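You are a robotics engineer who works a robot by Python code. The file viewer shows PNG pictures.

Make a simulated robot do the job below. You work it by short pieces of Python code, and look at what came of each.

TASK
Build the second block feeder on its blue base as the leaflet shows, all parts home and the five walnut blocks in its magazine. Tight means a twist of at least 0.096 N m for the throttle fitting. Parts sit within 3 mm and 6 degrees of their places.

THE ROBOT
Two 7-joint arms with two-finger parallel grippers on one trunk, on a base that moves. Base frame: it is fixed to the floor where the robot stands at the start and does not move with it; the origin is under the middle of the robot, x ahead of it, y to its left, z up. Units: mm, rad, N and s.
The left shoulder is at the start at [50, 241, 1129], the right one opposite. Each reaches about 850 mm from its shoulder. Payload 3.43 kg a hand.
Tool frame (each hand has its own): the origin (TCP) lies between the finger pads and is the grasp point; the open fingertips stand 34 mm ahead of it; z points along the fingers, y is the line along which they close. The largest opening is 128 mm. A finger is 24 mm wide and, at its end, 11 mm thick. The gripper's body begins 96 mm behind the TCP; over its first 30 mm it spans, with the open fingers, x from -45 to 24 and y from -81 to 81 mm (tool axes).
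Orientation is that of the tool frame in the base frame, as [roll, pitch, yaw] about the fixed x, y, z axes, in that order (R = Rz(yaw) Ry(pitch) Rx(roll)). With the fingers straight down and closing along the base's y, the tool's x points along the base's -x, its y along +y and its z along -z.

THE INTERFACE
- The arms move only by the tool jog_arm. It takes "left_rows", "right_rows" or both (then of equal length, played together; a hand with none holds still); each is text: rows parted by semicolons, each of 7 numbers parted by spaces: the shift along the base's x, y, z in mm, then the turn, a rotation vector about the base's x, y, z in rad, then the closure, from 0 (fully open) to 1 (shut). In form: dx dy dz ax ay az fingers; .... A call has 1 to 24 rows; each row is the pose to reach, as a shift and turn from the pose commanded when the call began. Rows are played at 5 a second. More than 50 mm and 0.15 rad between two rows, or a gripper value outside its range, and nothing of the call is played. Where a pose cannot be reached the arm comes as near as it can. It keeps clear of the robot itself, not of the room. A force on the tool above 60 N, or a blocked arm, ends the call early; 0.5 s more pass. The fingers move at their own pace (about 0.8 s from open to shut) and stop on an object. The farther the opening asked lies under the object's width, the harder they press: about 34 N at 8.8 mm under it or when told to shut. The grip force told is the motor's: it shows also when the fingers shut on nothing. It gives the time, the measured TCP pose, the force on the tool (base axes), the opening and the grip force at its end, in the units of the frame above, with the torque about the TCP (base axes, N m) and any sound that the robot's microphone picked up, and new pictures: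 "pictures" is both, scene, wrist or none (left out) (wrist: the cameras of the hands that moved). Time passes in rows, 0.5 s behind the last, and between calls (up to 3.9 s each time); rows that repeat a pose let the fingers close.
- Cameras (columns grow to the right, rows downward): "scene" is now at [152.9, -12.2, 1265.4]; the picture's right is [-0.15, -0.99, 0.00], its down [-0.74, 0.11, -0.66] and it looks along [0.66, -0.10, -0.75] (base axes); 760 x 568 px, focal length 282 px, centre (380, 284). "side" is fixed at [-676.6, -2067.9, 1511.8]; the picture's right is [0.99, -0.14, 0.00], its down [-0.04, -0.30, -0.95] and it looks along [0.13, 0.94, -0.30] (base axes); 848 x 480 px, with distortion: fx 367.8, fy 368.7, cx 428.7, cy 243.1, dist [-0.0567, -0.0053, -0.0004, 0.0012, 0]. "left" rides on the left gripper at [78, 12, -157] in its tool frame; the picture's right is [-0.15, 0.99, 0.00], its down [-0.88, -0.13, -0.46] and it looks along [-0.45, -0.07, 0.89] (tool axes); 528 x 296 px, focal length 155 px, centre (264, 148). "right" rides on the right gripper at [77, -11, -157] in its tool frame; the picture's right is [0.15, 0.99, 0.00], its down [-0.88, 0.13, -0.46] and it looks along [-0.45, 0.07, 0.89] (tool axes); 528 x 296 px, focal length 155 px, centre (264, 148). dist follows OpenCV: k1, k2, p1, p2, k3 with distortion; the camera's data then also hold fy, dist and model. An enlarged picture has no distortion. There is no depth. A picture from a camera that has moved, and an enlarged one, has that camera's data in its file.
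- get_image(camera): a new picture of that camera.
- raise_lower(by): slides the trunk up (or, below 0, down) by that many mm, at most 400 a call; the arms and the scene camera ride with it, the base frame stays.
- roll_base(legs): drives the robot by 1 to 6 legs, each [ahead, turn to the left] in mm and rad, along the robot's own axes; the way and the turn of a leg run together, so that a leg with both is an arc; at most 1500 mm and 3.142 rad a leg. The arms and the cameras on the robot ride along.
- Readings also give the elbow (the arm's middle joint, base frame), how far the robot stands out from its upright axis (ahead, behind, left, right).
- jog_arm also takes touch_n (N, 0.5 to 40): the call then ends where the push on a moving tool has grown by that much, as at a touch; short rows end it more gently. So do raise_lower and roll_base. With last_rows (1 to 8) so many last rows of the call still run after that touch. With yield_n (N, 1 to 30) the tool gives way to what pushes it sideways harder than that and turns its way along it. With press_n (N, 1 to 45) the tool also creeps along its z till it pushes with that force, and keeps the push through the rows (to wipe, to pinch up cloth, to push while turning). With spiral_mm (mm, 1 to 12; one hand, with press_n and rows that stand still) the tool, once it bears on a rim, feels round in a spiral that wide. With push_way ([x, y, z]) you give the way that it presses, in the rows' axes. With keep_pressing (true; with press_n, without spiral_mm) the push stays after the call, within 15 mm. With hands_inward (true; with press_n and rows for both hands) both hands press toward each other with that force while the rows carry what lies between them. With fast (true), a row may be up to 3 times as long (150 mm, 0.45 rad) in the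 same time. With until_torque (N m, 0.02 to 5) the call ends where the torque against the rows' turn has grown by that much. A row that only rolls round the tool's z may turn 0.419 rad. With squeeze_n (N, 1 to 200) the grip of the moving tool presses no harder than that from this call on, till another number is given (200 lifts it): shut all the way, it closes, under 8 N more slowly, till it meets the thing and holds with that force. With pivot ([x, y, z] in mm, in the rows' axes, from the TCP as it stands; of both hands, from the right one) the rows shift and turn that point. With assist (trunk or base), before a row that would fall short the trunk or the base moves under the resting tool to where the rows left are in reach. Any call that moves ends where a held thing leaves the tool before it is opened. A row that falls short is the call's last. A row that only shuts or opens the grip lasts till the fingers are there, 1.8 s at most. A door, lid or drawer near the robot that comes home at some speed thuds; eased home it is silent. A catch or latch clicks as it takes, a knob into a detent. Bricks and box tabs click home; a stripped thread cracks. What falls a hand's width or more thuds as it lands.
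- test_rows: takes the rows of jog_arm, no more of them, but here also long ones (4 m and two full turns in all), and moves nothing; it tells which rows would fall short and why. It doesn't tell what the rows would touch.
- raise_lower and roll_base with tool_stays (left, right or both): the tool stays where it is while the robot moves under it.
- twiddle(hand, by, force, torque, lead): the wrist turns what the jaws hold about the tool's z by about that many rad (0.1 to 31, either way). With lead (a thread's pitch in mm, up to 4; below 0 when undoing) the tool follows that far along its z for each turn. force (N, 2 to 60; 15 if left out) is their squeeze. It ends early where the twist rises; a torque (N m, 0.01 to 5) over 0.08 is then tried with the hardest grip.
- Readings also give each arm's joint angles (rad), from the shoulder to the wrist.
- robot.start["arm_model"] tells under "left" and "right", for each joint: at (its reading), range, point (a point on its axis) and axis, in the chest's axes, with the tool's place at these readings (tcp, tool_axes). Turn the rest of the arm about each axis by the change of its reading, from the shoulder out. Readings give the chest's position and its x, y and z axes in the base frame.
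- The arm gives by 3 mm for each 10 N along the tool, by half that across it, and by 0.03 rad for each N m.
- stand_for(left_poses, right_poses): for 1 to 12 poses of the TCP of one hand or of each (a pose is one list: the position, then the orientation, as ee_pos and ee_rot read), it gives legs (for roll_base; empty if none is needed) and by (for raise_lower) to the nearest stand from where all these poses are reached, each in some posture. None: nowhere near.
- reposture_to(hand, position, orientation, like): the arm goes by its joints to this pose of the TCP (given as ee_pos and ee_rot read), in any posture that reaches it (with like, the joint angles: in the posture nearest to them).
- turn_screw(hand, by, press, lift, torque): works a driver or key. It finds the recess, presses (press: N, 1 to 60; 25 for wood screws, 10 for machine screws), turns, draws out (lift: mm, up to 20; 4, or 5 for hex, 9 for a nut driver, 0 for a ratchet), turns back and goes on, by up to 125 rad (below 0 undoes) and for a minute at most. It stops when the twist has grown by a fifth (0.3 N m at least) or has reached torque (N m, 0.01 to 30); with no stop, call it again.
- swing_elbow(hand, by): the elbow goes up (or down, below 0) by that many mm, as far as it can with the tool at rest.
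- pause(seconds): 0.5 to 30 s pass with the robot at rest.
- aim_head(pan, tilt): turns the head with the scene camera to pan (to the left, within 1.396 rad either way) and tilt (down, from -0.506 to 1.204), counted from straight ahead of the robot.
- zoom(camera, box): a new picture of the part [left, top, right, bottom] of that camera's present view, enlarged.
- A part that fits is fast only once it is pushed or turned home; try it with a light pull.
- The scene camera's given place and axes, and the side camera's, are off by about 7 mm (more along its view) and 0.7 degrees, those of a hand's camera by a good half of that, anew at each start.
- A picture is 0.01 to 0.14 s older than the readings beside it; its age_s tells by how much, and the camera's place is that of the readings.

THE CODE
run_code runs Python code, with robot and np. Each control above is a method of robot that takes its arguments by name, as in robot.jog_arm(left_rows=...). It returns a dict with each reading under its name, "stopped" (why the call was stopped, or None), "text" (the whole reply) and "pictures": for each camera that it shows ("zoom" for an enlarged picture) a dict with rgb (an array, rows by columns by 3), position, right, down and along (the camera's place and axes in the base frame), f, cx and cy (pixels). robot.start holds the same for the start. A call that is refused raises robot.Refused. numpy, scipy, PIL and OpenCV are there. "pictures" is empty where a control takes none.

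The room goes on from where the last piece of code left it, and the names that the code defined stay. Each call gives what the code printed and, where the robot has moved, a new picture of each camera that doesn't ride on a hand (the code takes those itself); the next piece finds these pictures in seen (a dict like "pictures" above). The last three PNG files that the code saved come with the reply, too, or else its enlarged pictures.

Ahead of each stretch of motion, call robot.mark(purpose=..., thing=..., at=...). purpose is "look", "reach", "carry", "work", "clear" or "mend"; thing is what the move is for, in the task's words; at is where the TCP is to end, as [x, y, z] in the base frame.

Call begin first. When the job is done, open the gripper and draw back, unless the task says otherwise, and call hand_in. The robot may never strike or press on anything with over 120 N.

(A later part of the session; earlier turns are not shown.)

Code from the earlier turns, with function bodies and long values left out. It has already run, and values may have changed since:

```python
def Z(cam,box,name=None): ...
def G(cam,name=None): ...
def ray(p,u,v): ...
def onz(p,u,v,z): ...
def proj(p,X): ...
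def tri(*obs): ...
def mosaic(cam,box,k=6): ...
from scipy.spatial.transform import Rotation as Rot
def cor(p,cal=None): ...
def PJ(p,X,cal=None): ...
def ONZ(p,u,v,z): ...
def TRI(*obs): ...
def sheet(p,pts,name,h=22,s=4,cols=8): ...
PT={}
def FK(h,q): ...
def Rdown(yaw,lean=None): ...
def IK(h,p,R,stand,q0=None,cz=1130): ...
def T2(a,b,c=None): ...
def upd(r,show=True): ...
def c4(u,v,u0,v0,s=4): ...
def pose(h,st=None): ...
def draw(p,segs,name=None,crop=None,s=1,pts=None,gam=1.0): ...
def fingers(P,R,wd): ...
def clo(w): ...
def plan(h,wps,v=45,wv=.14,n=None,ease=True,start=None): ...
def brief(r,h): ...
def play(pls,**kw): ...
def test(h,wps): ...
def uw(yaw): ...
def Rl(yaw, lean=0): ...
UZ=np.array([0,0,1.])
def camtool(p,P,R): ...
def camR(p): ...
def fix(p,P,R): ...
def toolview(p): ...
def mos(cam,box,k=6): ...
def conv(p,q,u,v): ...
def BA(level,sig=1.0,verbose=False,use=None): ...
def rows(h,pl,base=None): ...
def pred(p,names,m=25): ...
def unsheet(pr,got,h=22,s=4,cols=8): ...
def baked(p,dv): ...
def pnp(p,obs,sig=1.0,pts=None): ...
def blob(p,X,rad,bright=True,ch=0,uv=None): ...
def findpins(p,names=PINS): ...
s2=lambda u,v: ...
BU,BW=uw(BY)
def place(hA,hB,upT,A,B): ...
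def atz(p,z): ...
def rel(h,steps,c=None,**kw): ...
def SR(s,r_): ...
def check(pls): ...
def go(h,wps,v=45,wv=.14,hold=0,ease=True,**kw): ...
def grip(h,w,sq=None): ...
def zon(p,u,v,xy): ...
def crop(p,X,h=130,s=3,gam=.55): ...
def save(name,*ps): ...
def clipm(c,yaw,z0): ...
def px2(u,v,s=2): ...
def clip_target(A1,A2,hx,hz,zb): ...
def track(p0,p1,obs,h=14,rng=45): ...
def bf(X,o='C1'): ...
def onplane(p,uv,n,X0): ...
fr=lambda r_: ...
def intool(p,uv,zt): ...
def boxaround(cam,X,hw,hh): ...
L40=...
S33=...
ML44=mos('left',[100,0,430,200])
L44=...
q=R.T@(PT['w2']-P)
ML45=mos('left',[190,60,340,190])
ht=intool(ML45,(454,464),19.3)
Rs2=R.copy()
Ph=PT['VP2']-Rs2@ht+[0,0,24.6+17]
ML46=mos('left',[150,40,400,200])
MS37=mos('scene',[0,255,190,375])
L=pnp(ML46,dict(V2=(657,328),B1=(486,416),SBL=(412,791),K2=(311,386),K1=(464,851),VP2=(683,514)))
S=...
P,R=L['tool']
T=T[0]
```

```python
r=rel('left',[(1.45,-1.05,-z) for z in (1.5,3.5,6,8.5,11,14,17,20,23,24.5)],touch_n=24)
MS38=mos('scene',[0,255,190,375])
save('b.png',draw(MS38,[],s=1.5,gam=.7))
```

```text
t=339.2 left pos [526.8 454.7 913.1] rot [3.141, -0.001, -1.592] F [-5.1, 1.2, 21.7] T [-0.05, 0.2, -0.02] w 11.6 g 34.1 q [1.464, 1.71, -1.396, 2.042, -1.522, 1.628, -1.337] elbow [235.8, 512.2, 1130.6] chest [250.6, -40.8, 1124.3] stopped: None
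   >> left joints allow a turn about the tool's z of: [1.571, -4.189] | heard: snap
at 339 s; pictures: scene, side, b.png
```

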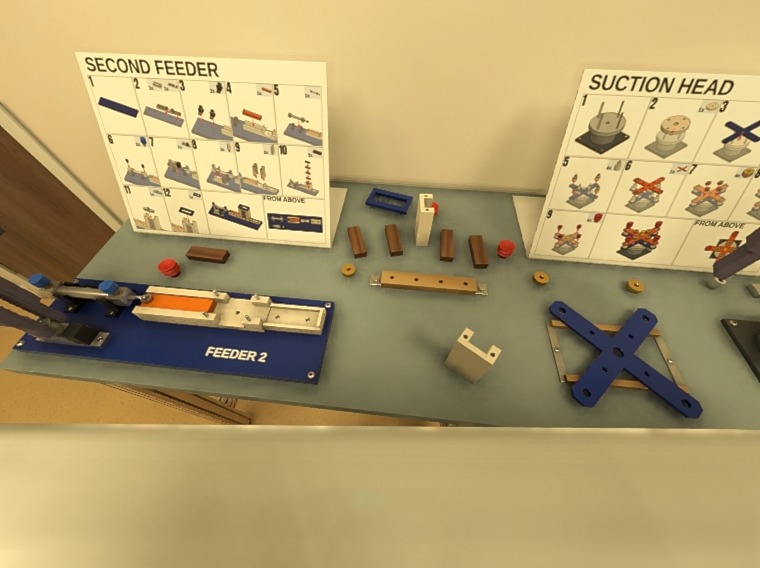

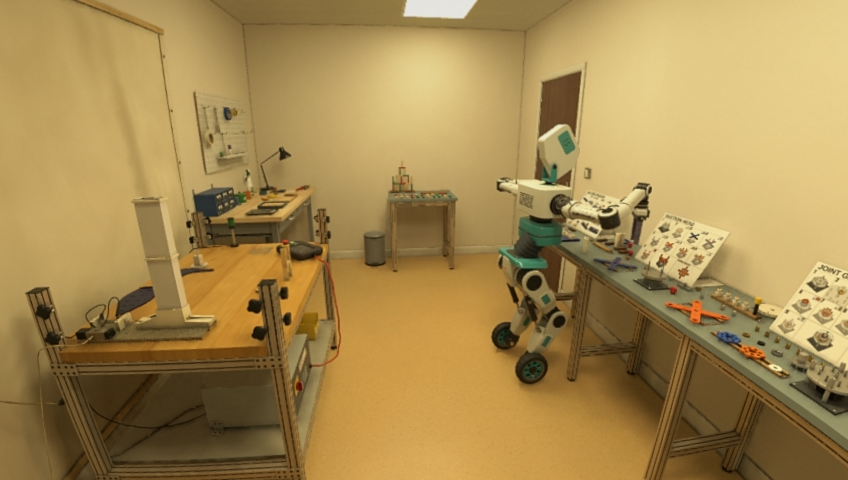

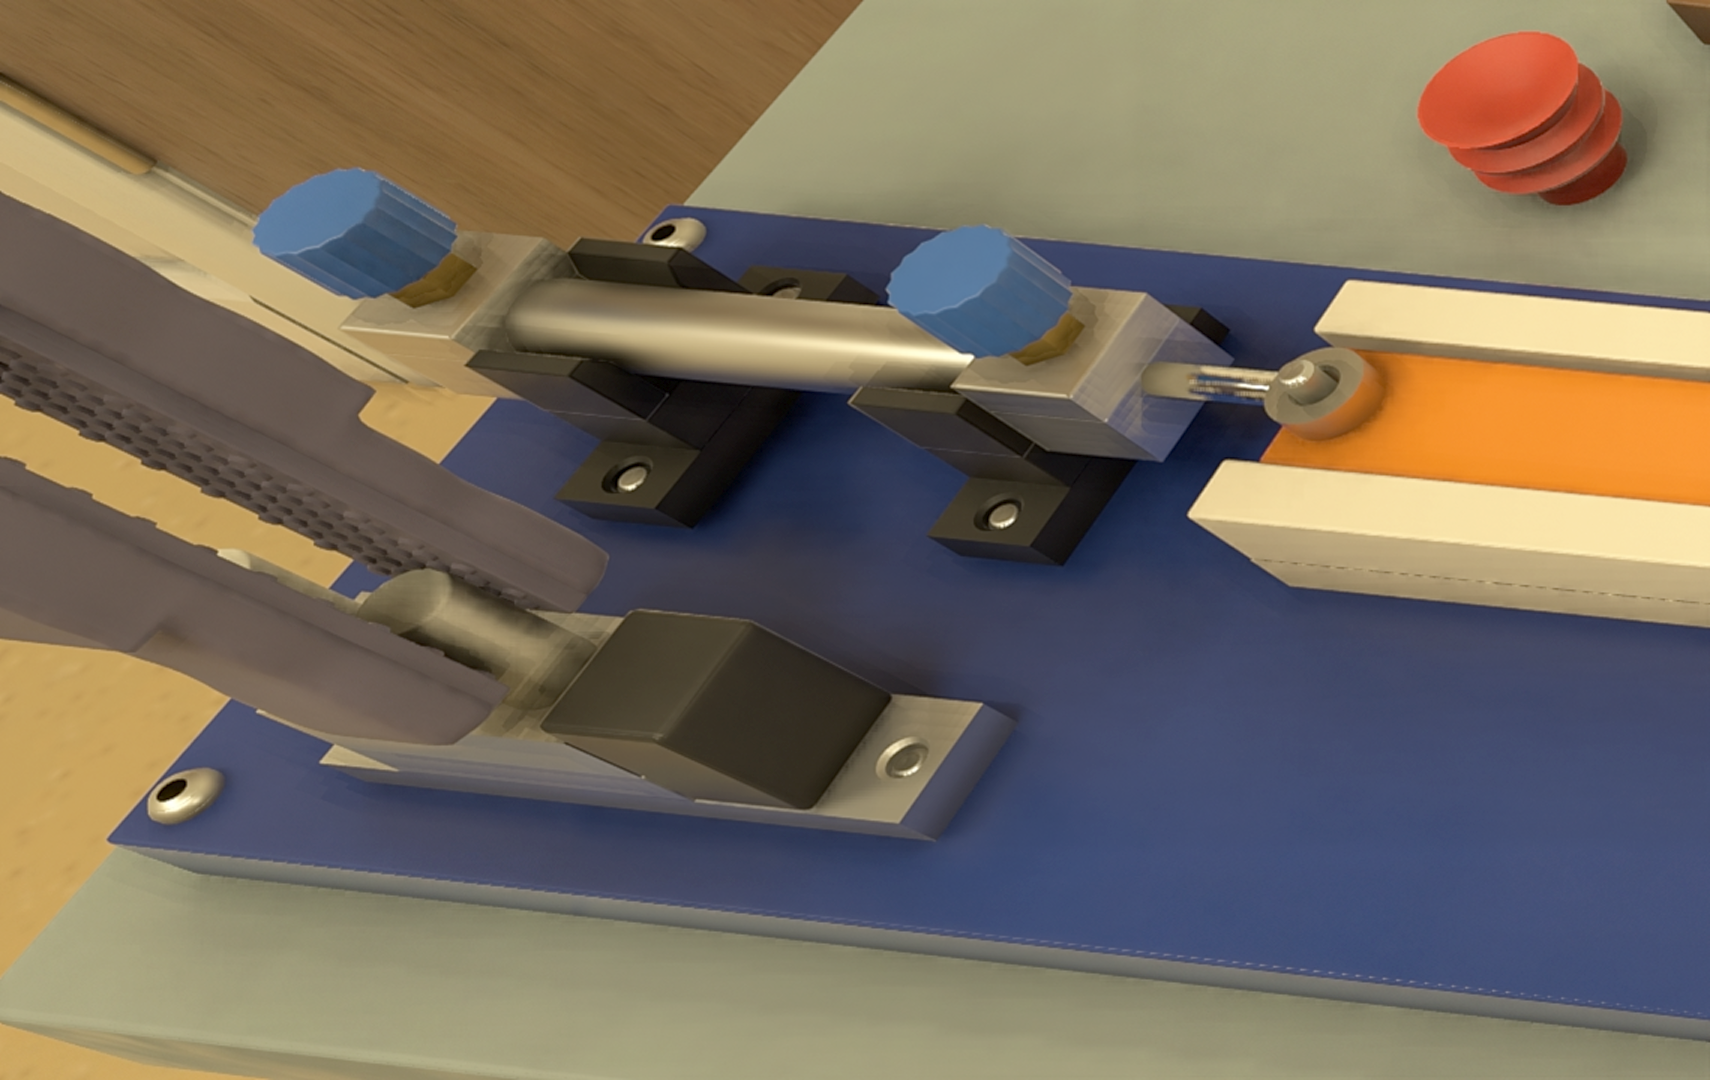

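```python
MS39=mos('scene',[335,175,530,395])
save('a.png',draw(MS39,[],s=1.3,gam=.8))
MS40=mos('scene',[170,235,345,345])
save('b.png',draw(MS40,[],s=1.6,gam=.9))
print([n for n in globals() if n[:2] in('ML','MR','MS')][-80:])
```

```text
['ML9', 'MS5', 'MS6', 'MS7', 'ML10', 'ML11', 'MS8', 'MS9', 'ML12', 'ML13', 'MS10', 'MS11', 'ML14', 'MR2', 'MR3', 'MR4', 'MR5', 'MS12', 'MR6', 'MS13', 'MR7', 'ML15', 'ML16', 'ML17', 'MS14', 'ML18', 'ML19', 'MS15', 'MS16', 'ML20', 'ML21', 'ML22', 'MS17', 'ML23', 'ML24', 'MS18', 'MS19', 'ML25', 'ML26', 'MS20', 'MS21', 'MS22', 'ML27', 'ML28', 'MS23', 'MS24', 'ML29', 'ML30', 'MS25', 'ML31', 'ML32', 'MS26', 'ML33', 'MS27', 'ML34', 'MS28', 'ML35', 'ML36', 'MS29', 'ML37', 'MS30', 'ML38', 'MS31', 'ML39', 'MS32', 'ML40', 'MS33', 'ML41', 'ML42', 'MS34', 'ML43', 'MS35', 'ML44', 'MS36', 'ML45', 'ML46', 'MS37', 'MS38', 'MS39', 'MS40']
at 339 s; pictures: a.png, b.png
```

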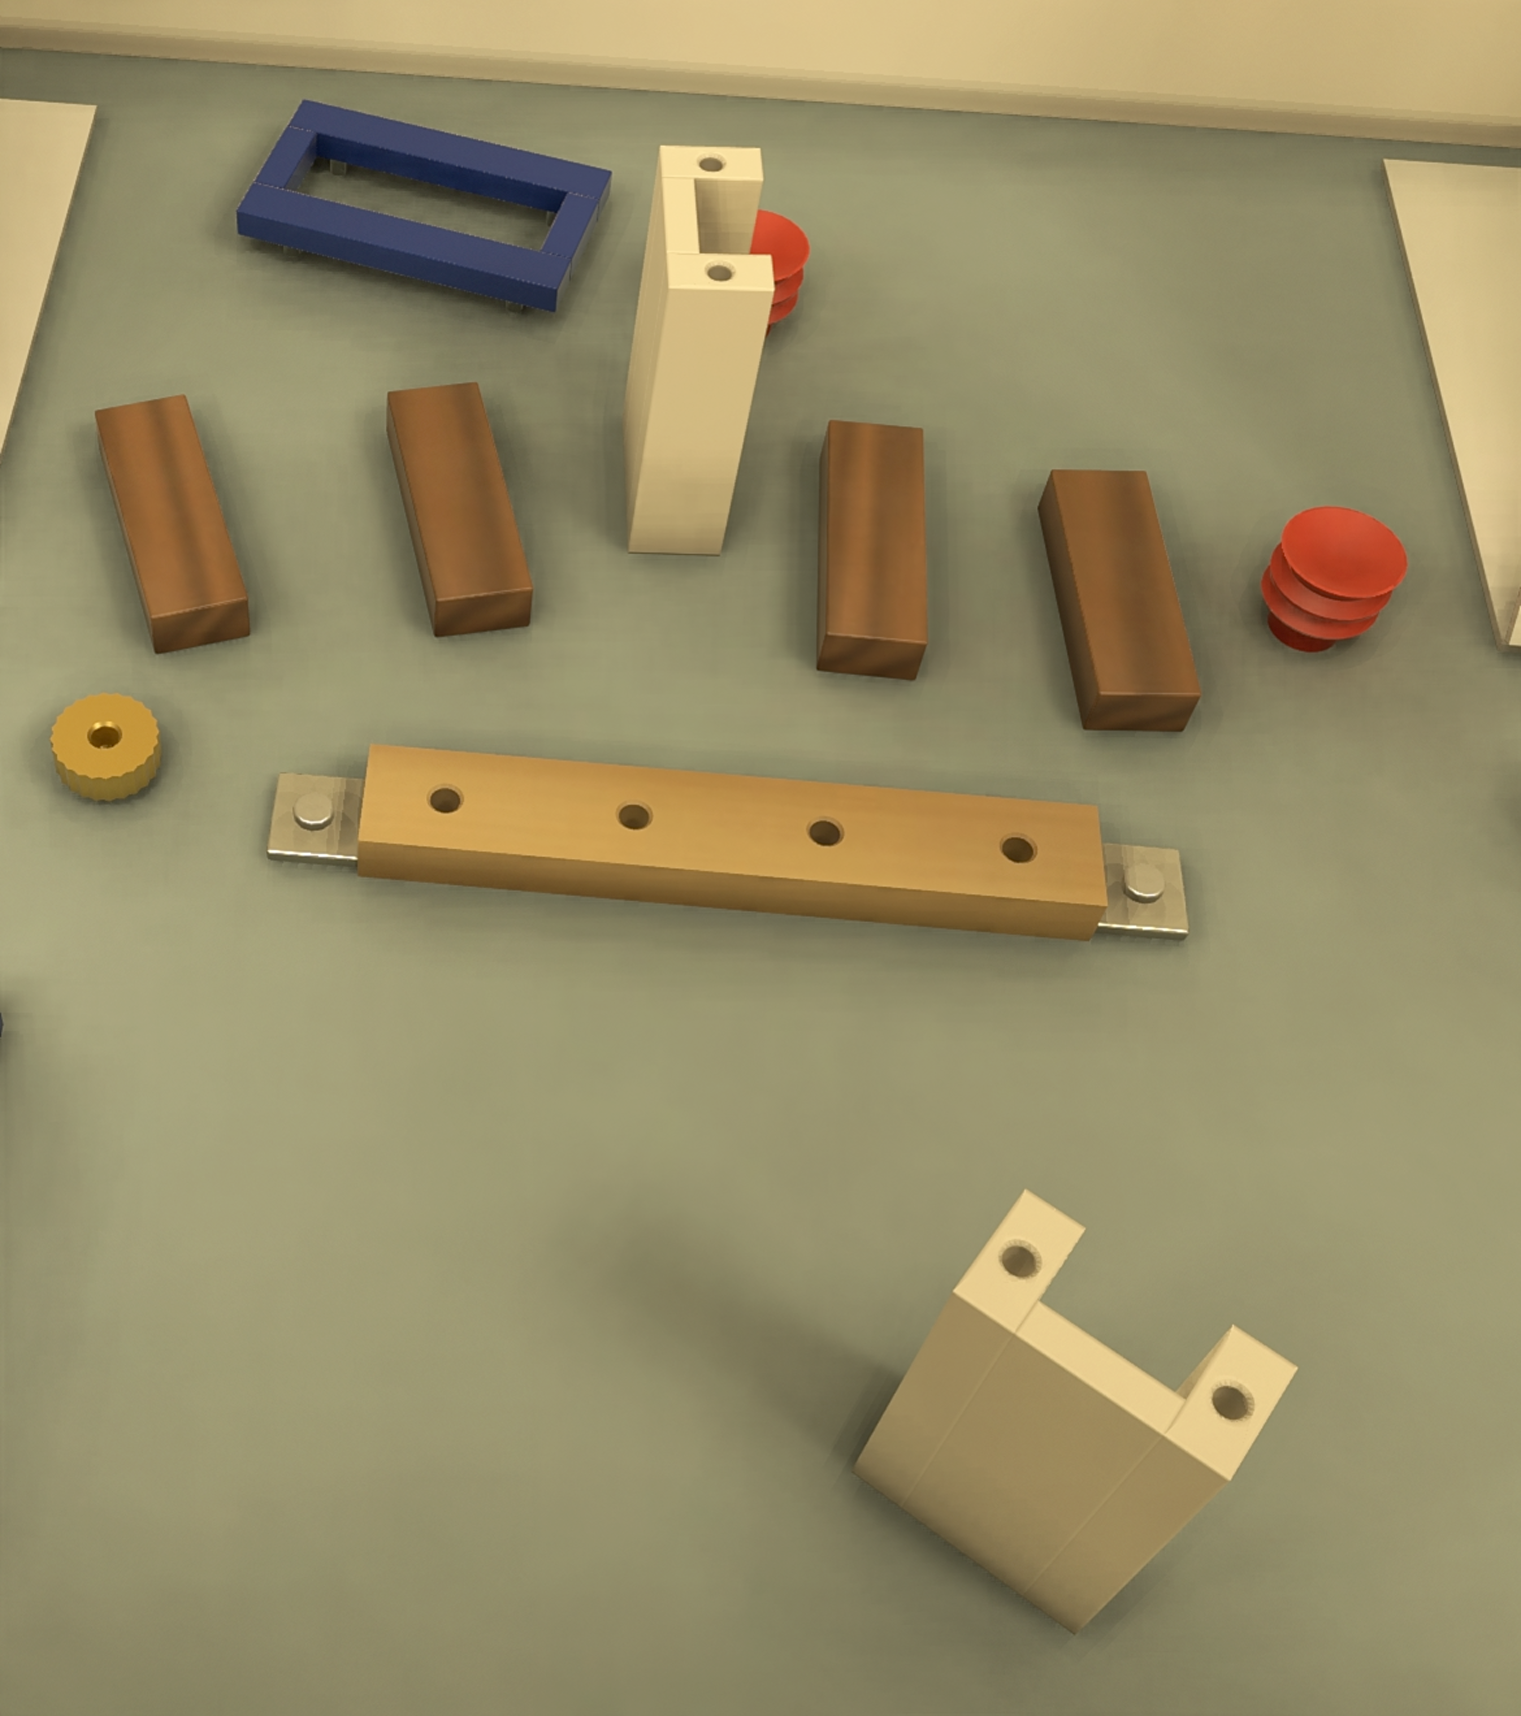

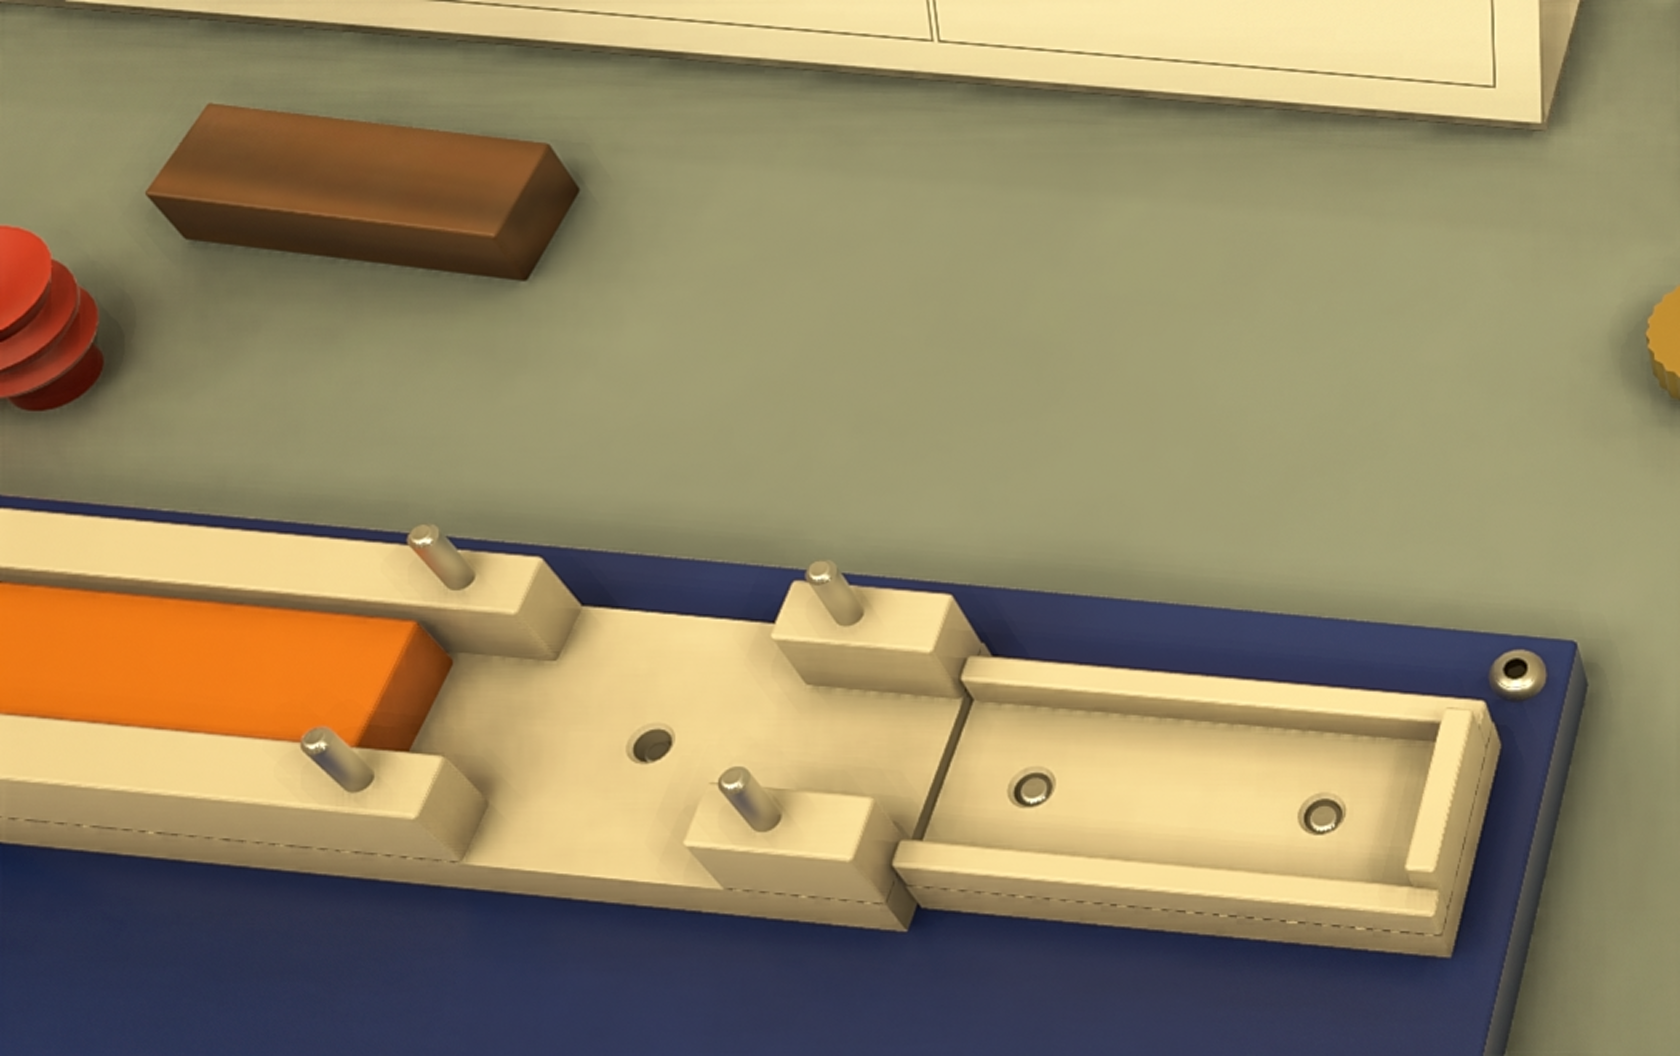

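```python
S39=S=pnp(MS39,{k:px2(*v,1.3) for k,v in dict(rs1=(312,807),rs2=(1143,880),rh1=(445,799),rh3=(634,816),rh2=(825,832),nut=(104,735),col1a=(1020,1260),col1b=(1233,1402)).items()})
s=lambda u,v:(S,*px2(u,v,1.3));l40=lambda u,v:(L40,*px2(u,v,.9));l44=lambda u,v:(L44,*px2(u,v,.9))
print('col2 holes',TRI(s(711,163),l40(97,949)),TRI(s(720,272),l40(301,909)))
print('col2 corners',TRI(s(773,290),l40(296,843)),TRI(s(669,288),l40(364,961)),TRI(s(761,148),l40(20,903)),TRI(s(720,554),l40(506,671)),TRI(s(629,552),l40(542,753)))
print('b4',TRI(s(1199,694),l40(500,47),l44(663,546)),TRI(s(1100,692),l40(556,209),l44(693,650)),TRI(s(1146,471),l40(127,163),l44(368,624)),TRI(s(1052,470),l40(203,311),l44(417,715)),TRI(s(1084,728),l40(578,219),l44(704,633)))
print('b3',TRI(s(927,641),l40(567,447)),TRI(s(826,634),l40(597,563)),TRI(s(922,429),l40(233,493),l44(426,833)),TRI(s(829,420),l40(283,604),l44(457,906)),TRI(s(817,670),l40(615,550)))
print('col1',[ONZ(*s(*q),909.2) for q in [(1025,1189),(1085,1229),(954,1292),(1038,1300),(1233,1325),(1298,1367),(1230,1480),(1185,1396),(1020,1260),(1233,1402)]],[ONZ(*s(*q),819.5) for q in [(853,1470),(1075,1634)]])
S40=S2=pnp(MS40,{k:px2(*v,1.6) for k,v in dict(T1=(1033,789),T2=(1323,816),C2=(656,748),SBR=(1515,668)).items()})
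s2=lambda u,v:(S2,*px2(u,v,1.6))
print('wall',[bf(ONZ(*s2(*q),861))-bf(PT['C2']) for q in [(540,558),(516,613),(441,757),(414,817),(794,581),(772,637),(951,594),(931,651),(872,797),(853,859),(685,846)]])
print('floor',[bf(ONZ(*s2(*q),845))-bf(PT['C2']) for q in [(582,606),(556,658),(486,801),(462,862),(652,746),(722,888)]])
print('pins',[bf(ONZ(*s2(*q),875))-bf(PT['C2']) for q in [(423,532),(821,569),(315,737),(733,776)]],[bf(ONZ(*s2(*q),861))-bf(PT['C2']) for q in [(459,576),(847,612),(356,778),(764,818)]])
print('pusher',[bf(ONZ(*s2(*q),845))-bf(PT['C2']) for q in [(452,662)]])
```

```text
pnp scene dv [-0.01 -0.2   0.44] [ 0.48  1.69 -0.33] res {'rs1': [0.5, 4.3], 'rs2': [0.9, 0.1], 'rh1': [0.0, 0.2], 'rh3': [0.1, -1.7], 'rh2': [0.3, -0.8], 'nut': [-0.3, -0.2], 'col1a': [-0.2, 0.2], 'col1b': [-0.8, -0.1]}
col2 holes (array([829.22, -81.55, 909.5 ]), [0.1, 0.1]) (array([790.3 , -83.44, 909.75]), [0.1, 0.1])
col2 corners (array([785.25, -95.51, 909.59]), [0.2, 0.2]) (array([784.  , -71.72, 910.07]), [0.3, 0.3]) (array([834.03, -93.32, 911.05]), [0.0, 0.0]) (array([784.85, -95.47, 821.73]), [0.2, 0.2]) (array([783.99, -71.82, 821.23]), [0.3, 0.3])
b4 (array([ 736.68, -208.75,  835.02]), [0.6, 0.3, 0.9]) (array([ 735.33, -184.36,  835.68]), [0.2, 0.2, 0.3]) (array([ 810.5 , -203.89,  835.76]), [0.1, 0.2, 0.1]) (array([ 809.31, -179.78,  835.25]), [0.1, 0.3, 0.3]) (array([ 735.38, -184.56,  821.43]), [0.1, 0.1, 0.1])
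b3 (array([ 746.87, -143.83,  836.45]), [0.1, 0.1]) (array([ 748.92, -119.53,  834.34]), [0.1, 0.1]) (array([ 821.28, -147.06,  835.13]), [0.1, 0.2, 0.3]) (array([ 822.84, -122.76,  834.66]), [0.2, 0.2, 0.3]) (array([ 748.47, -119.72,  820.85]), [0.1, 0.1])
col1 [array([ 563.1 , -133.83,  909.2 ]), array([ 556.53, -143.27,  909.2 ]), array([ 543.14, -120.54,  909.2 ]), array([ 542.95, -134.26,  909.2 ]), array([ 541.39, -165.73,  909.2 ]), array([ 535.01, -175.24,  909.2 ]), array([ 515.16, -161.71,  909.2 ]), array([ 528.43, -156.38,  909.2 ]), array([ 549.87, -131.9 ,  909.2 ]), array([ 528.11, -163.93,  909.2 ])] [array([ 543.73, -120.8 ,  819.5 ]), array([ 515.42, -161.76,  819.5 ])]
pnp scene dv [0.37 0.14 0.58] [ 0.01  0.66 -1.48] res {'T1': [0.3, -0.5], 'T2': [-0.2, 0.3], 'C2': [0.5, 1.6], 'SBR': [-0.4, -1.2]}
wall [array([22.25, 24.4 , 19.36]), array([21.71, 13.41, 19.36]), array([ 22.31, -14.24,  19.36]), array([ 21.87, -25.13,  19.36]), array([-22.51,  24.6 ,  19.36]), array([-22.85,  13.51,  19.36]), array([-49.84,  24.96,  19.36]), array([-50.21,  13.74,  19.36]), array([-49.87, -13.74,  19.36]), array([-50.68, -24.74,  19.36]), array([-23.29, -25.41,  19.36])]
floor [array([22.18, 24.66,  3.36]), array([22.36, 14.01,  3.36]), array([ 22.59, -13.93,   3.36]), array([ 21.72, -25.18,   3.36]), array([-0.96, -0.86,  3.36]), array([-22.74, -25.1 ,   3.36])]
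pins [array([33.65, 19.28, 33.36]), array([-34.43,  19.37,  33.36]), array([ 33.6 , -19.51,  33.36]), array([-34.42, -19.09,  33.36])] [array([34.42, 19.43, 19.36]), array([-33.61,  19.61,  19.36]), array([ 34.3 , -19.4 ,  19.36]), array([-33.97, -19.26,  19.36])]
pusher [array([39.93, 11.29,  3.36])]
at 339 s; pictures: none, as the robot has not moved
```

```python
def mp(a,c,z): return atz(PT['C2']+a*np.append(BU[:2],0)+c*np.append(BW[:2],0),z)
print(BU,BW,bf(mp(34,19.4,875))-bf(PT['C2']))
for n,(a,c) in dict(LF=(34,19.4),LN=(34,-19.4),RF=(-34,19.4),RN=(-34,-19.4)).items(): PT[n]=mp(a,c,875)
PT['col2a']=np.array([829.2,-81.55,909.5]);PT['col2b']=np.array([790.3,-83.45,909.5])
robot.mark(purpose='clear',thing='second silencer',at=[526,455,950])
rel('left',[(-.3,0,4),(-.5,0,8.5)])
rel('left',[(0,0,0)],c=clo(28))
P,R=pose('left')
d=PT['col1a']-PT['col1b'];y1=np.arctan2(-d[0],d[1])+np.pi;print(y1)
Rc=Rl(y1);Pg=atz((PT['col1a']+PT['col1b'])/2,904)
robot.mark(purpose='reach',thing='first column',at=Pg.tolist())
r=go('left',[(atz(P,948),None,clo(28)),(atz(P*.87+Pg*.13,970),Rl(1.65),clo(40)),(atz(P*.06+Pg*.94,975),Rc,clo(72)),(atz(Pg,950),Rc,clo(72)),(Pg,Rc,clo(72))],v=45)
ML47=mos('left',[130,20,400,200]);MS41=mos('scene',[400,250,560,395])
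save('a.png',draw(ML47,[],gam=.8,s=1));save('b.png',draw(MS41,[],s=1.3,gam=.8))
```

```text
[0.02 1.   0.  ] [ 1.   -0.02  0.  ] [34.   19.4  33.36]
t=339.8 left pos [527.  454.8 913.1] rot [3.138, -0.006, -1.591] F [-3.7, 0.3, 2.5] T [-0.01, 0.11, 0.02] w 11.6 g 34.0 q [1.464, 1.71, -1.391, 2.042, -1.517, 1.634, -1.337] elbow [235.8, 512.2, 1130.6] chest [250.7, -39.6, 1124.7] stopped: None
   >> left joints allow a turn about the tool's z of: [1.571, -4.189]
t=340.6 left pos [528.5 454.5 910.3] rot [3.138, -0.006, -1.591] F [-0.3, 0.0, -0.9] T [0.0, -0.04, -0.02] w 27.7 g 0.2 q [1.463, 1.707, -1.393, 2.04, -1.518, 1.63, -1.337] elbow [234.2, 511.5, 1127.9] chest [251.0, -39.5, 1125.0] stopped: None
   >> left joints allow a turn about the tool's z of: [1.571, -4.189]
2.5437976387094006
t=344.9 left pos [ 537.2 -148.5  904.6] rot [-3.138, 0.002, -0.599] F [0.6, -0.3, -0.3] T [0.01, 0.02, -0.02] w 71.6 g 0.1 q [1.682, -0.202, -1.604, 1.681, -1.468, 1.506, 1.197] elbow [583.9, 146.1, 1159.0] chest [251.0, -40.0, 1126.7] stopped: None
   >> left joints allow a turn about the tool's z of: [4.189, -1.745]
   err [-1.76 -0.7   0.6 ] [ 4.1  -0.37 -1.21] rows 19
at 345 s; pictures: scene, side, a.png, b.png
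```

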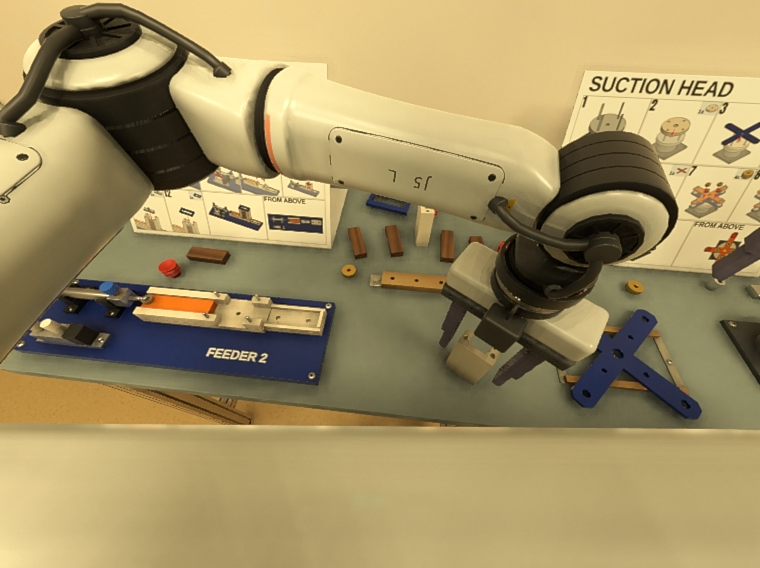

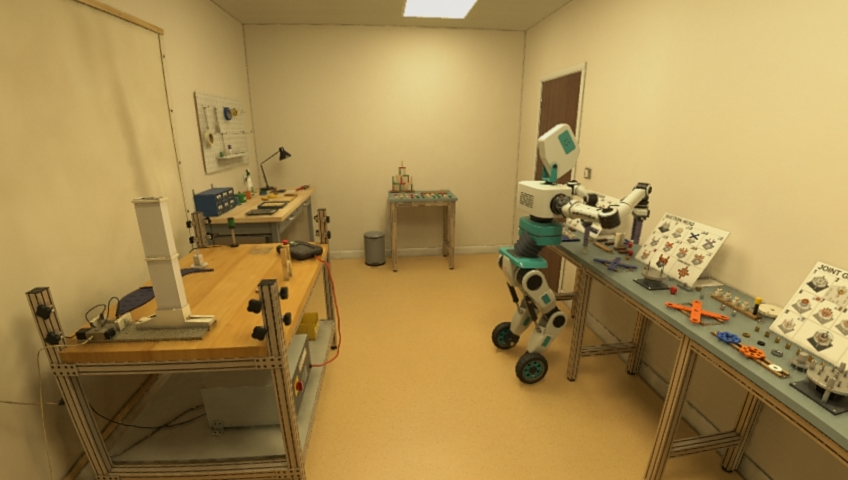

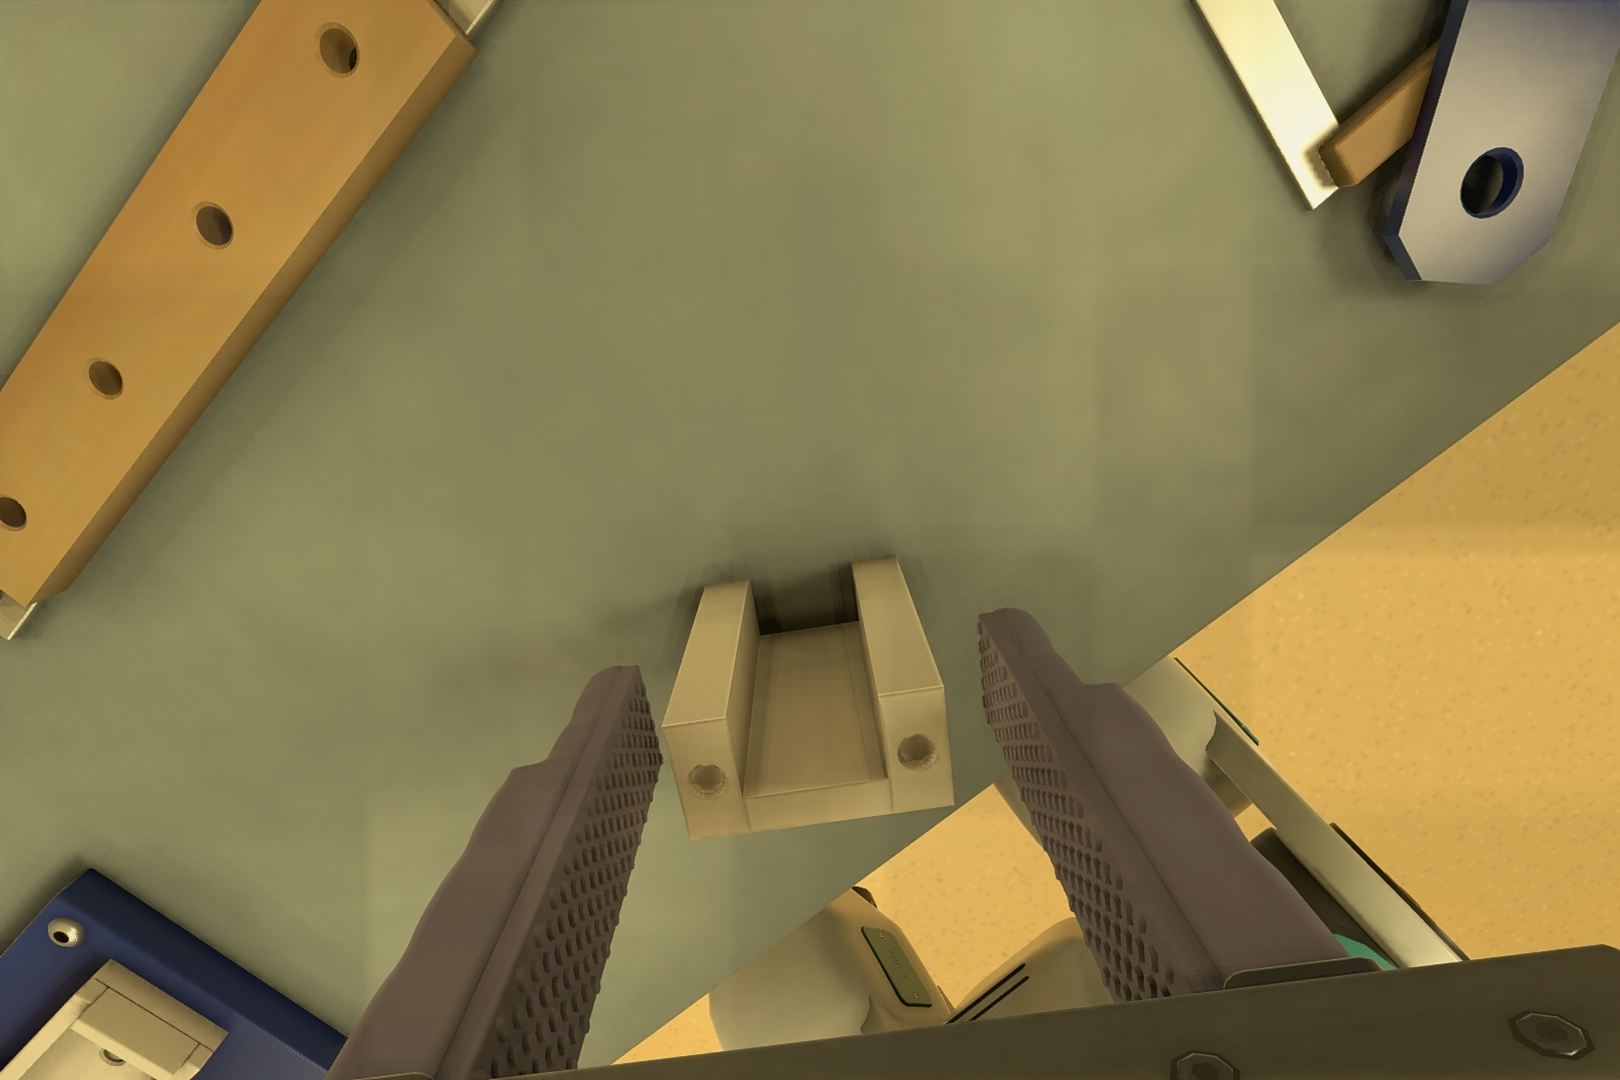

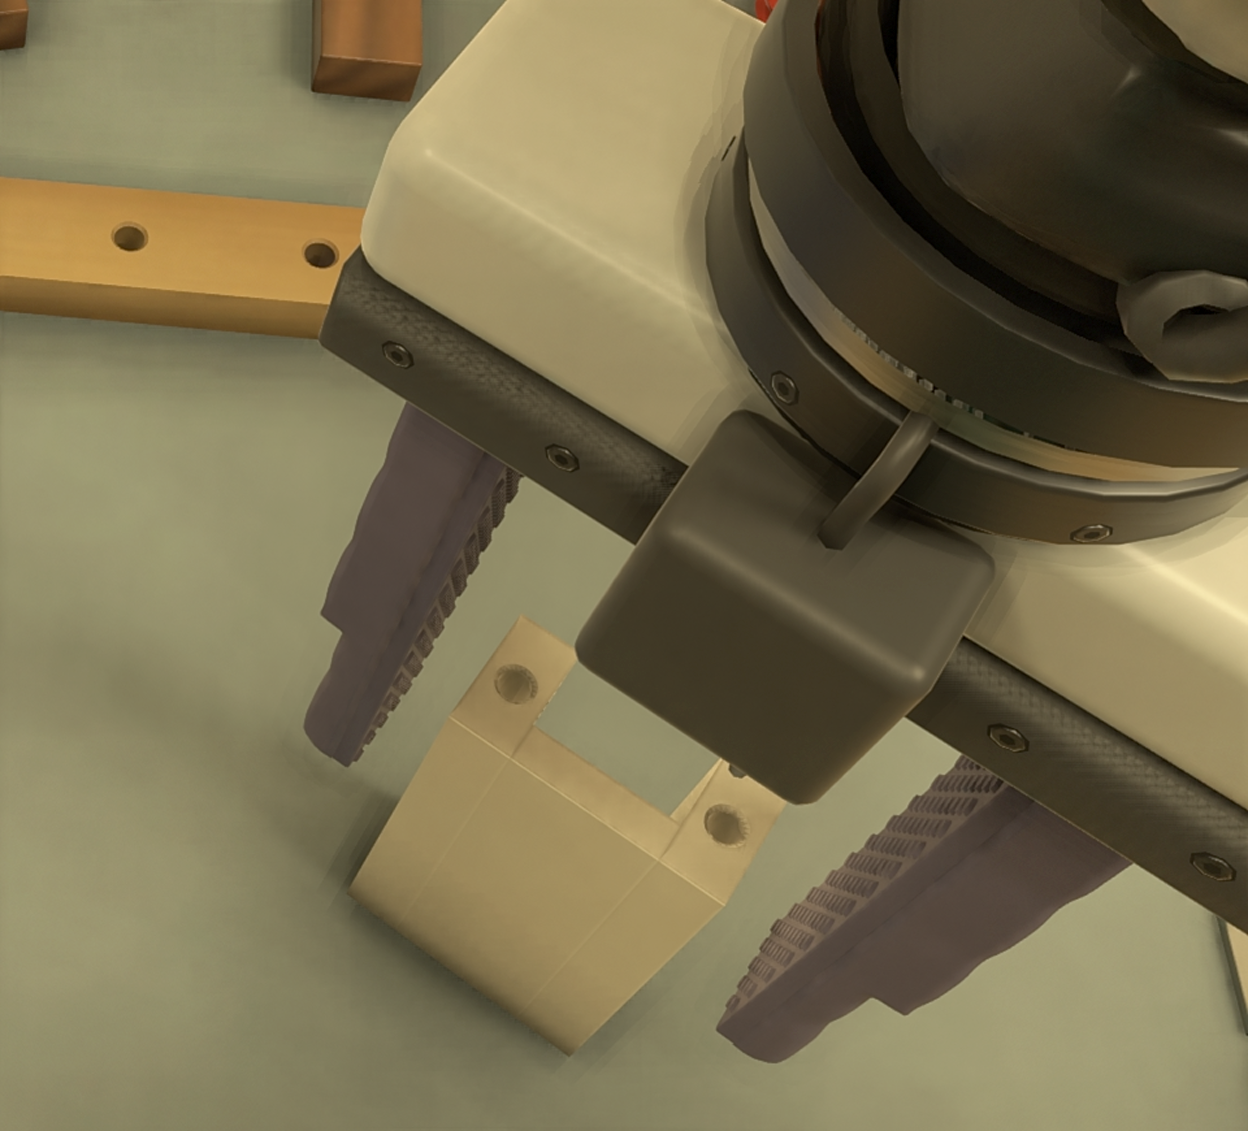

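```python
L=pnp(ML47,dict(col1a=(707,779),col1b=(917,751),rh1=(11,512),rh3=(105,378),rh2=(213,225),SBR=(62,936)))
P,R=L['tool'];qa,qb=R.T@(PT['col1a']-P),R.T@(PT['col1b']-P);print(P,qa,qb)
off=(qa[1]+qb[1])/2
if abs(off)>.8: rel('left',[tuple(R[:,1]*off)])
grip('left',30)
ML48=mos('left',[190,80,340,190]);save('a.png',draw(ML48,[],gam=.8,s=1.5))
```

```text
pnp left dv [ 0.07  0.17 -0.61] [ 1.09 -0.   -2.34] res {'col1a': [0.6, 0.3], 'col1b': [0.1, -0.5], 'rh1': [-0.6, 1.1], 'rh3': [-1.3, -0.4], 'rh2': [0.2, 0.5], 'SBR': [0.9, -1.0]}
[ 537.64 -148.15  905.19] [  0.91 -20.34  -3.91] [ 0.88 18.26 -4.13]
t=345.3 left pos [ 538.6 -146.   905. ] rot [-3.138, 0.002, -0.601] F [0.3, 0.1, -0.5] T [0.01, -0.05, -0.03] w 71.6 g 0.0 q [1.682, -0.199, -1.602, 1.682, -1.466, 1.508, 1.194] elbow [583.9, 148.4, 1157.7] chest [251.1, -40.0, 1126.7] stopped: None
   >> left joints allow a turn about the tool's z of: [4.189, -1.745]
t=346.1 left pos [ 538.8 -146.   905. ] rot [-3.138, 0.002, -0.599] F [-0.2, 0.4, -0.5] T [0.0, -0.02, 0.02] w 49.4 g 34.1 q [1.682, -0.199, -1.604, 1.682, -1.466, 1.51, 1.194] elbow [583.9, 148.4, 1157.7] chest [251.1, -40.1, 1126.7] stopped: None
   >> left joints allow a turn about the tool's z of: [4.189, -1.745]
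at 346 s; pictures: scene, side, a.png
```

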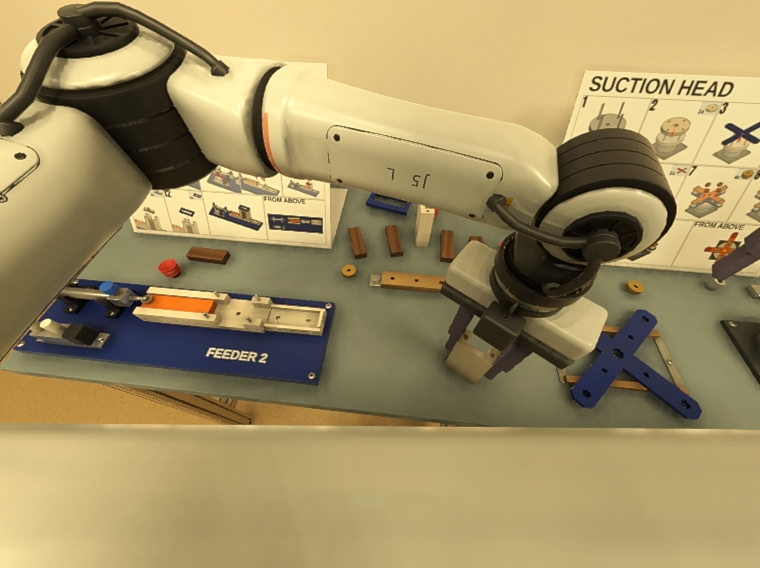

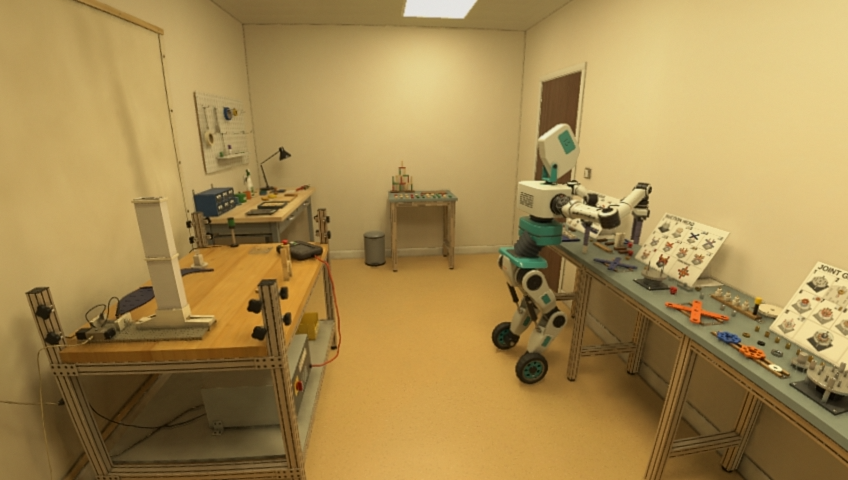

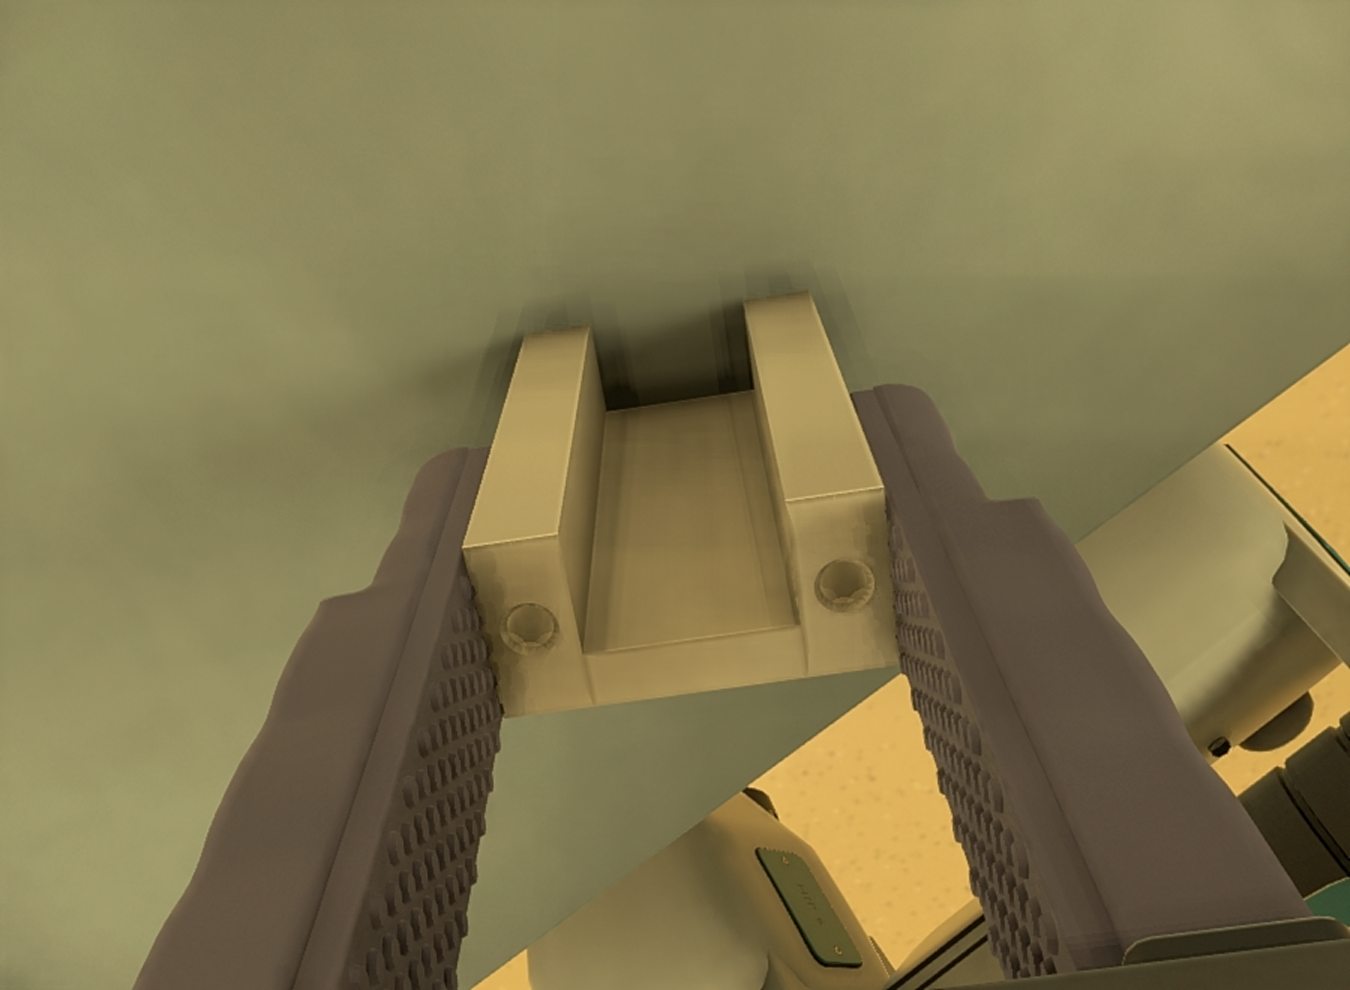

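```python
it=lambda u,v,z:intool(ML48,px2(u,v,1.5),z)
ta,tb=it(530,628,-4.1),it(845,584,-4.2);tfa,tfb=it(463,548,-4.1),it(883,487,-4.2);bfa,bfb=it(524,335,85.8),it(808,290,85.7)
print(ta,tb,tfa,tfb,bfa,bfb,it(607,411,85.8),it(754,391,85.8))
upv=(tfa+tfb-bfa-bfb)/2;upv/=np.linalg.norm(upv);print('up',upv,R.T@UZ)
up=(upv+R.T@UZ)/2
ba,bb=ta-up*89.8,tb-up*89.8
Pc,Rc=place(ba,bb,up,atz(PT['LF'],861),atz(PT['LN'],861));print(Pc,Rot.from_matrix(Rc).as_euler('xyz'))
P,R=pose('left')
robot.mark(purpose='carry',thing='first column',at=Pc.tolist())
r=go('left',[(atz(P,935),None,None),(atz(P*.85+Pc*.15,990),None,None),(atz(P*.1+Pc*.9,995),Rc,None),(Pc+[0,0,24],Rc,None)],v=40)
ML49=mos('left',[150,0,400,200]);MS42=mos('scene',[170,235,345,345])
save('a.png',draw(ML49,[],gam=.9,s=1));save('b.png',draw(MS42,[],s=1.6,gam=.9))
```

```text
[  1.01 -19.26  -4.1 ] [ 1.01 19.35 -4.2 ] [ 12.79 -25.    -4.1 ] [12.86 24.9  -4.2 ] [ 12.61 -25.09  85.8 ] [12.85 25.14 85.7 ] [ -3.46 -13.07  85.8 ] [-3.84 13.63 85.8 ]
up [ 0. -0. -1.] [ 0. -0. -1.]
[589.97 252.04 946.65] [-3.14 -0.   -1.59]
t=349.1 left pos [588.7 251.8 971.5] rot [-3.137, -0.002, -1.587] F [-0.4, -0.3, 0.2] T [0.03, 0.0, 0.02] w 49.4 g 34.0 q [1.606, 1.115, -1.316, 2.169, -1.396, 1.794, -0.592] elbow [414.3, 484.0, 1133.3] chest [251.1, -40.1, 1126.9] stopped: None
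   >> left joints allow a turn about the tool's z of: [2.443, -3.491]
   err [-1.27 -0.24  0.85] [-1.34 -1.98  1.24] rows 13
at 349 s; pictures: scene, side, a.png, b.png
```

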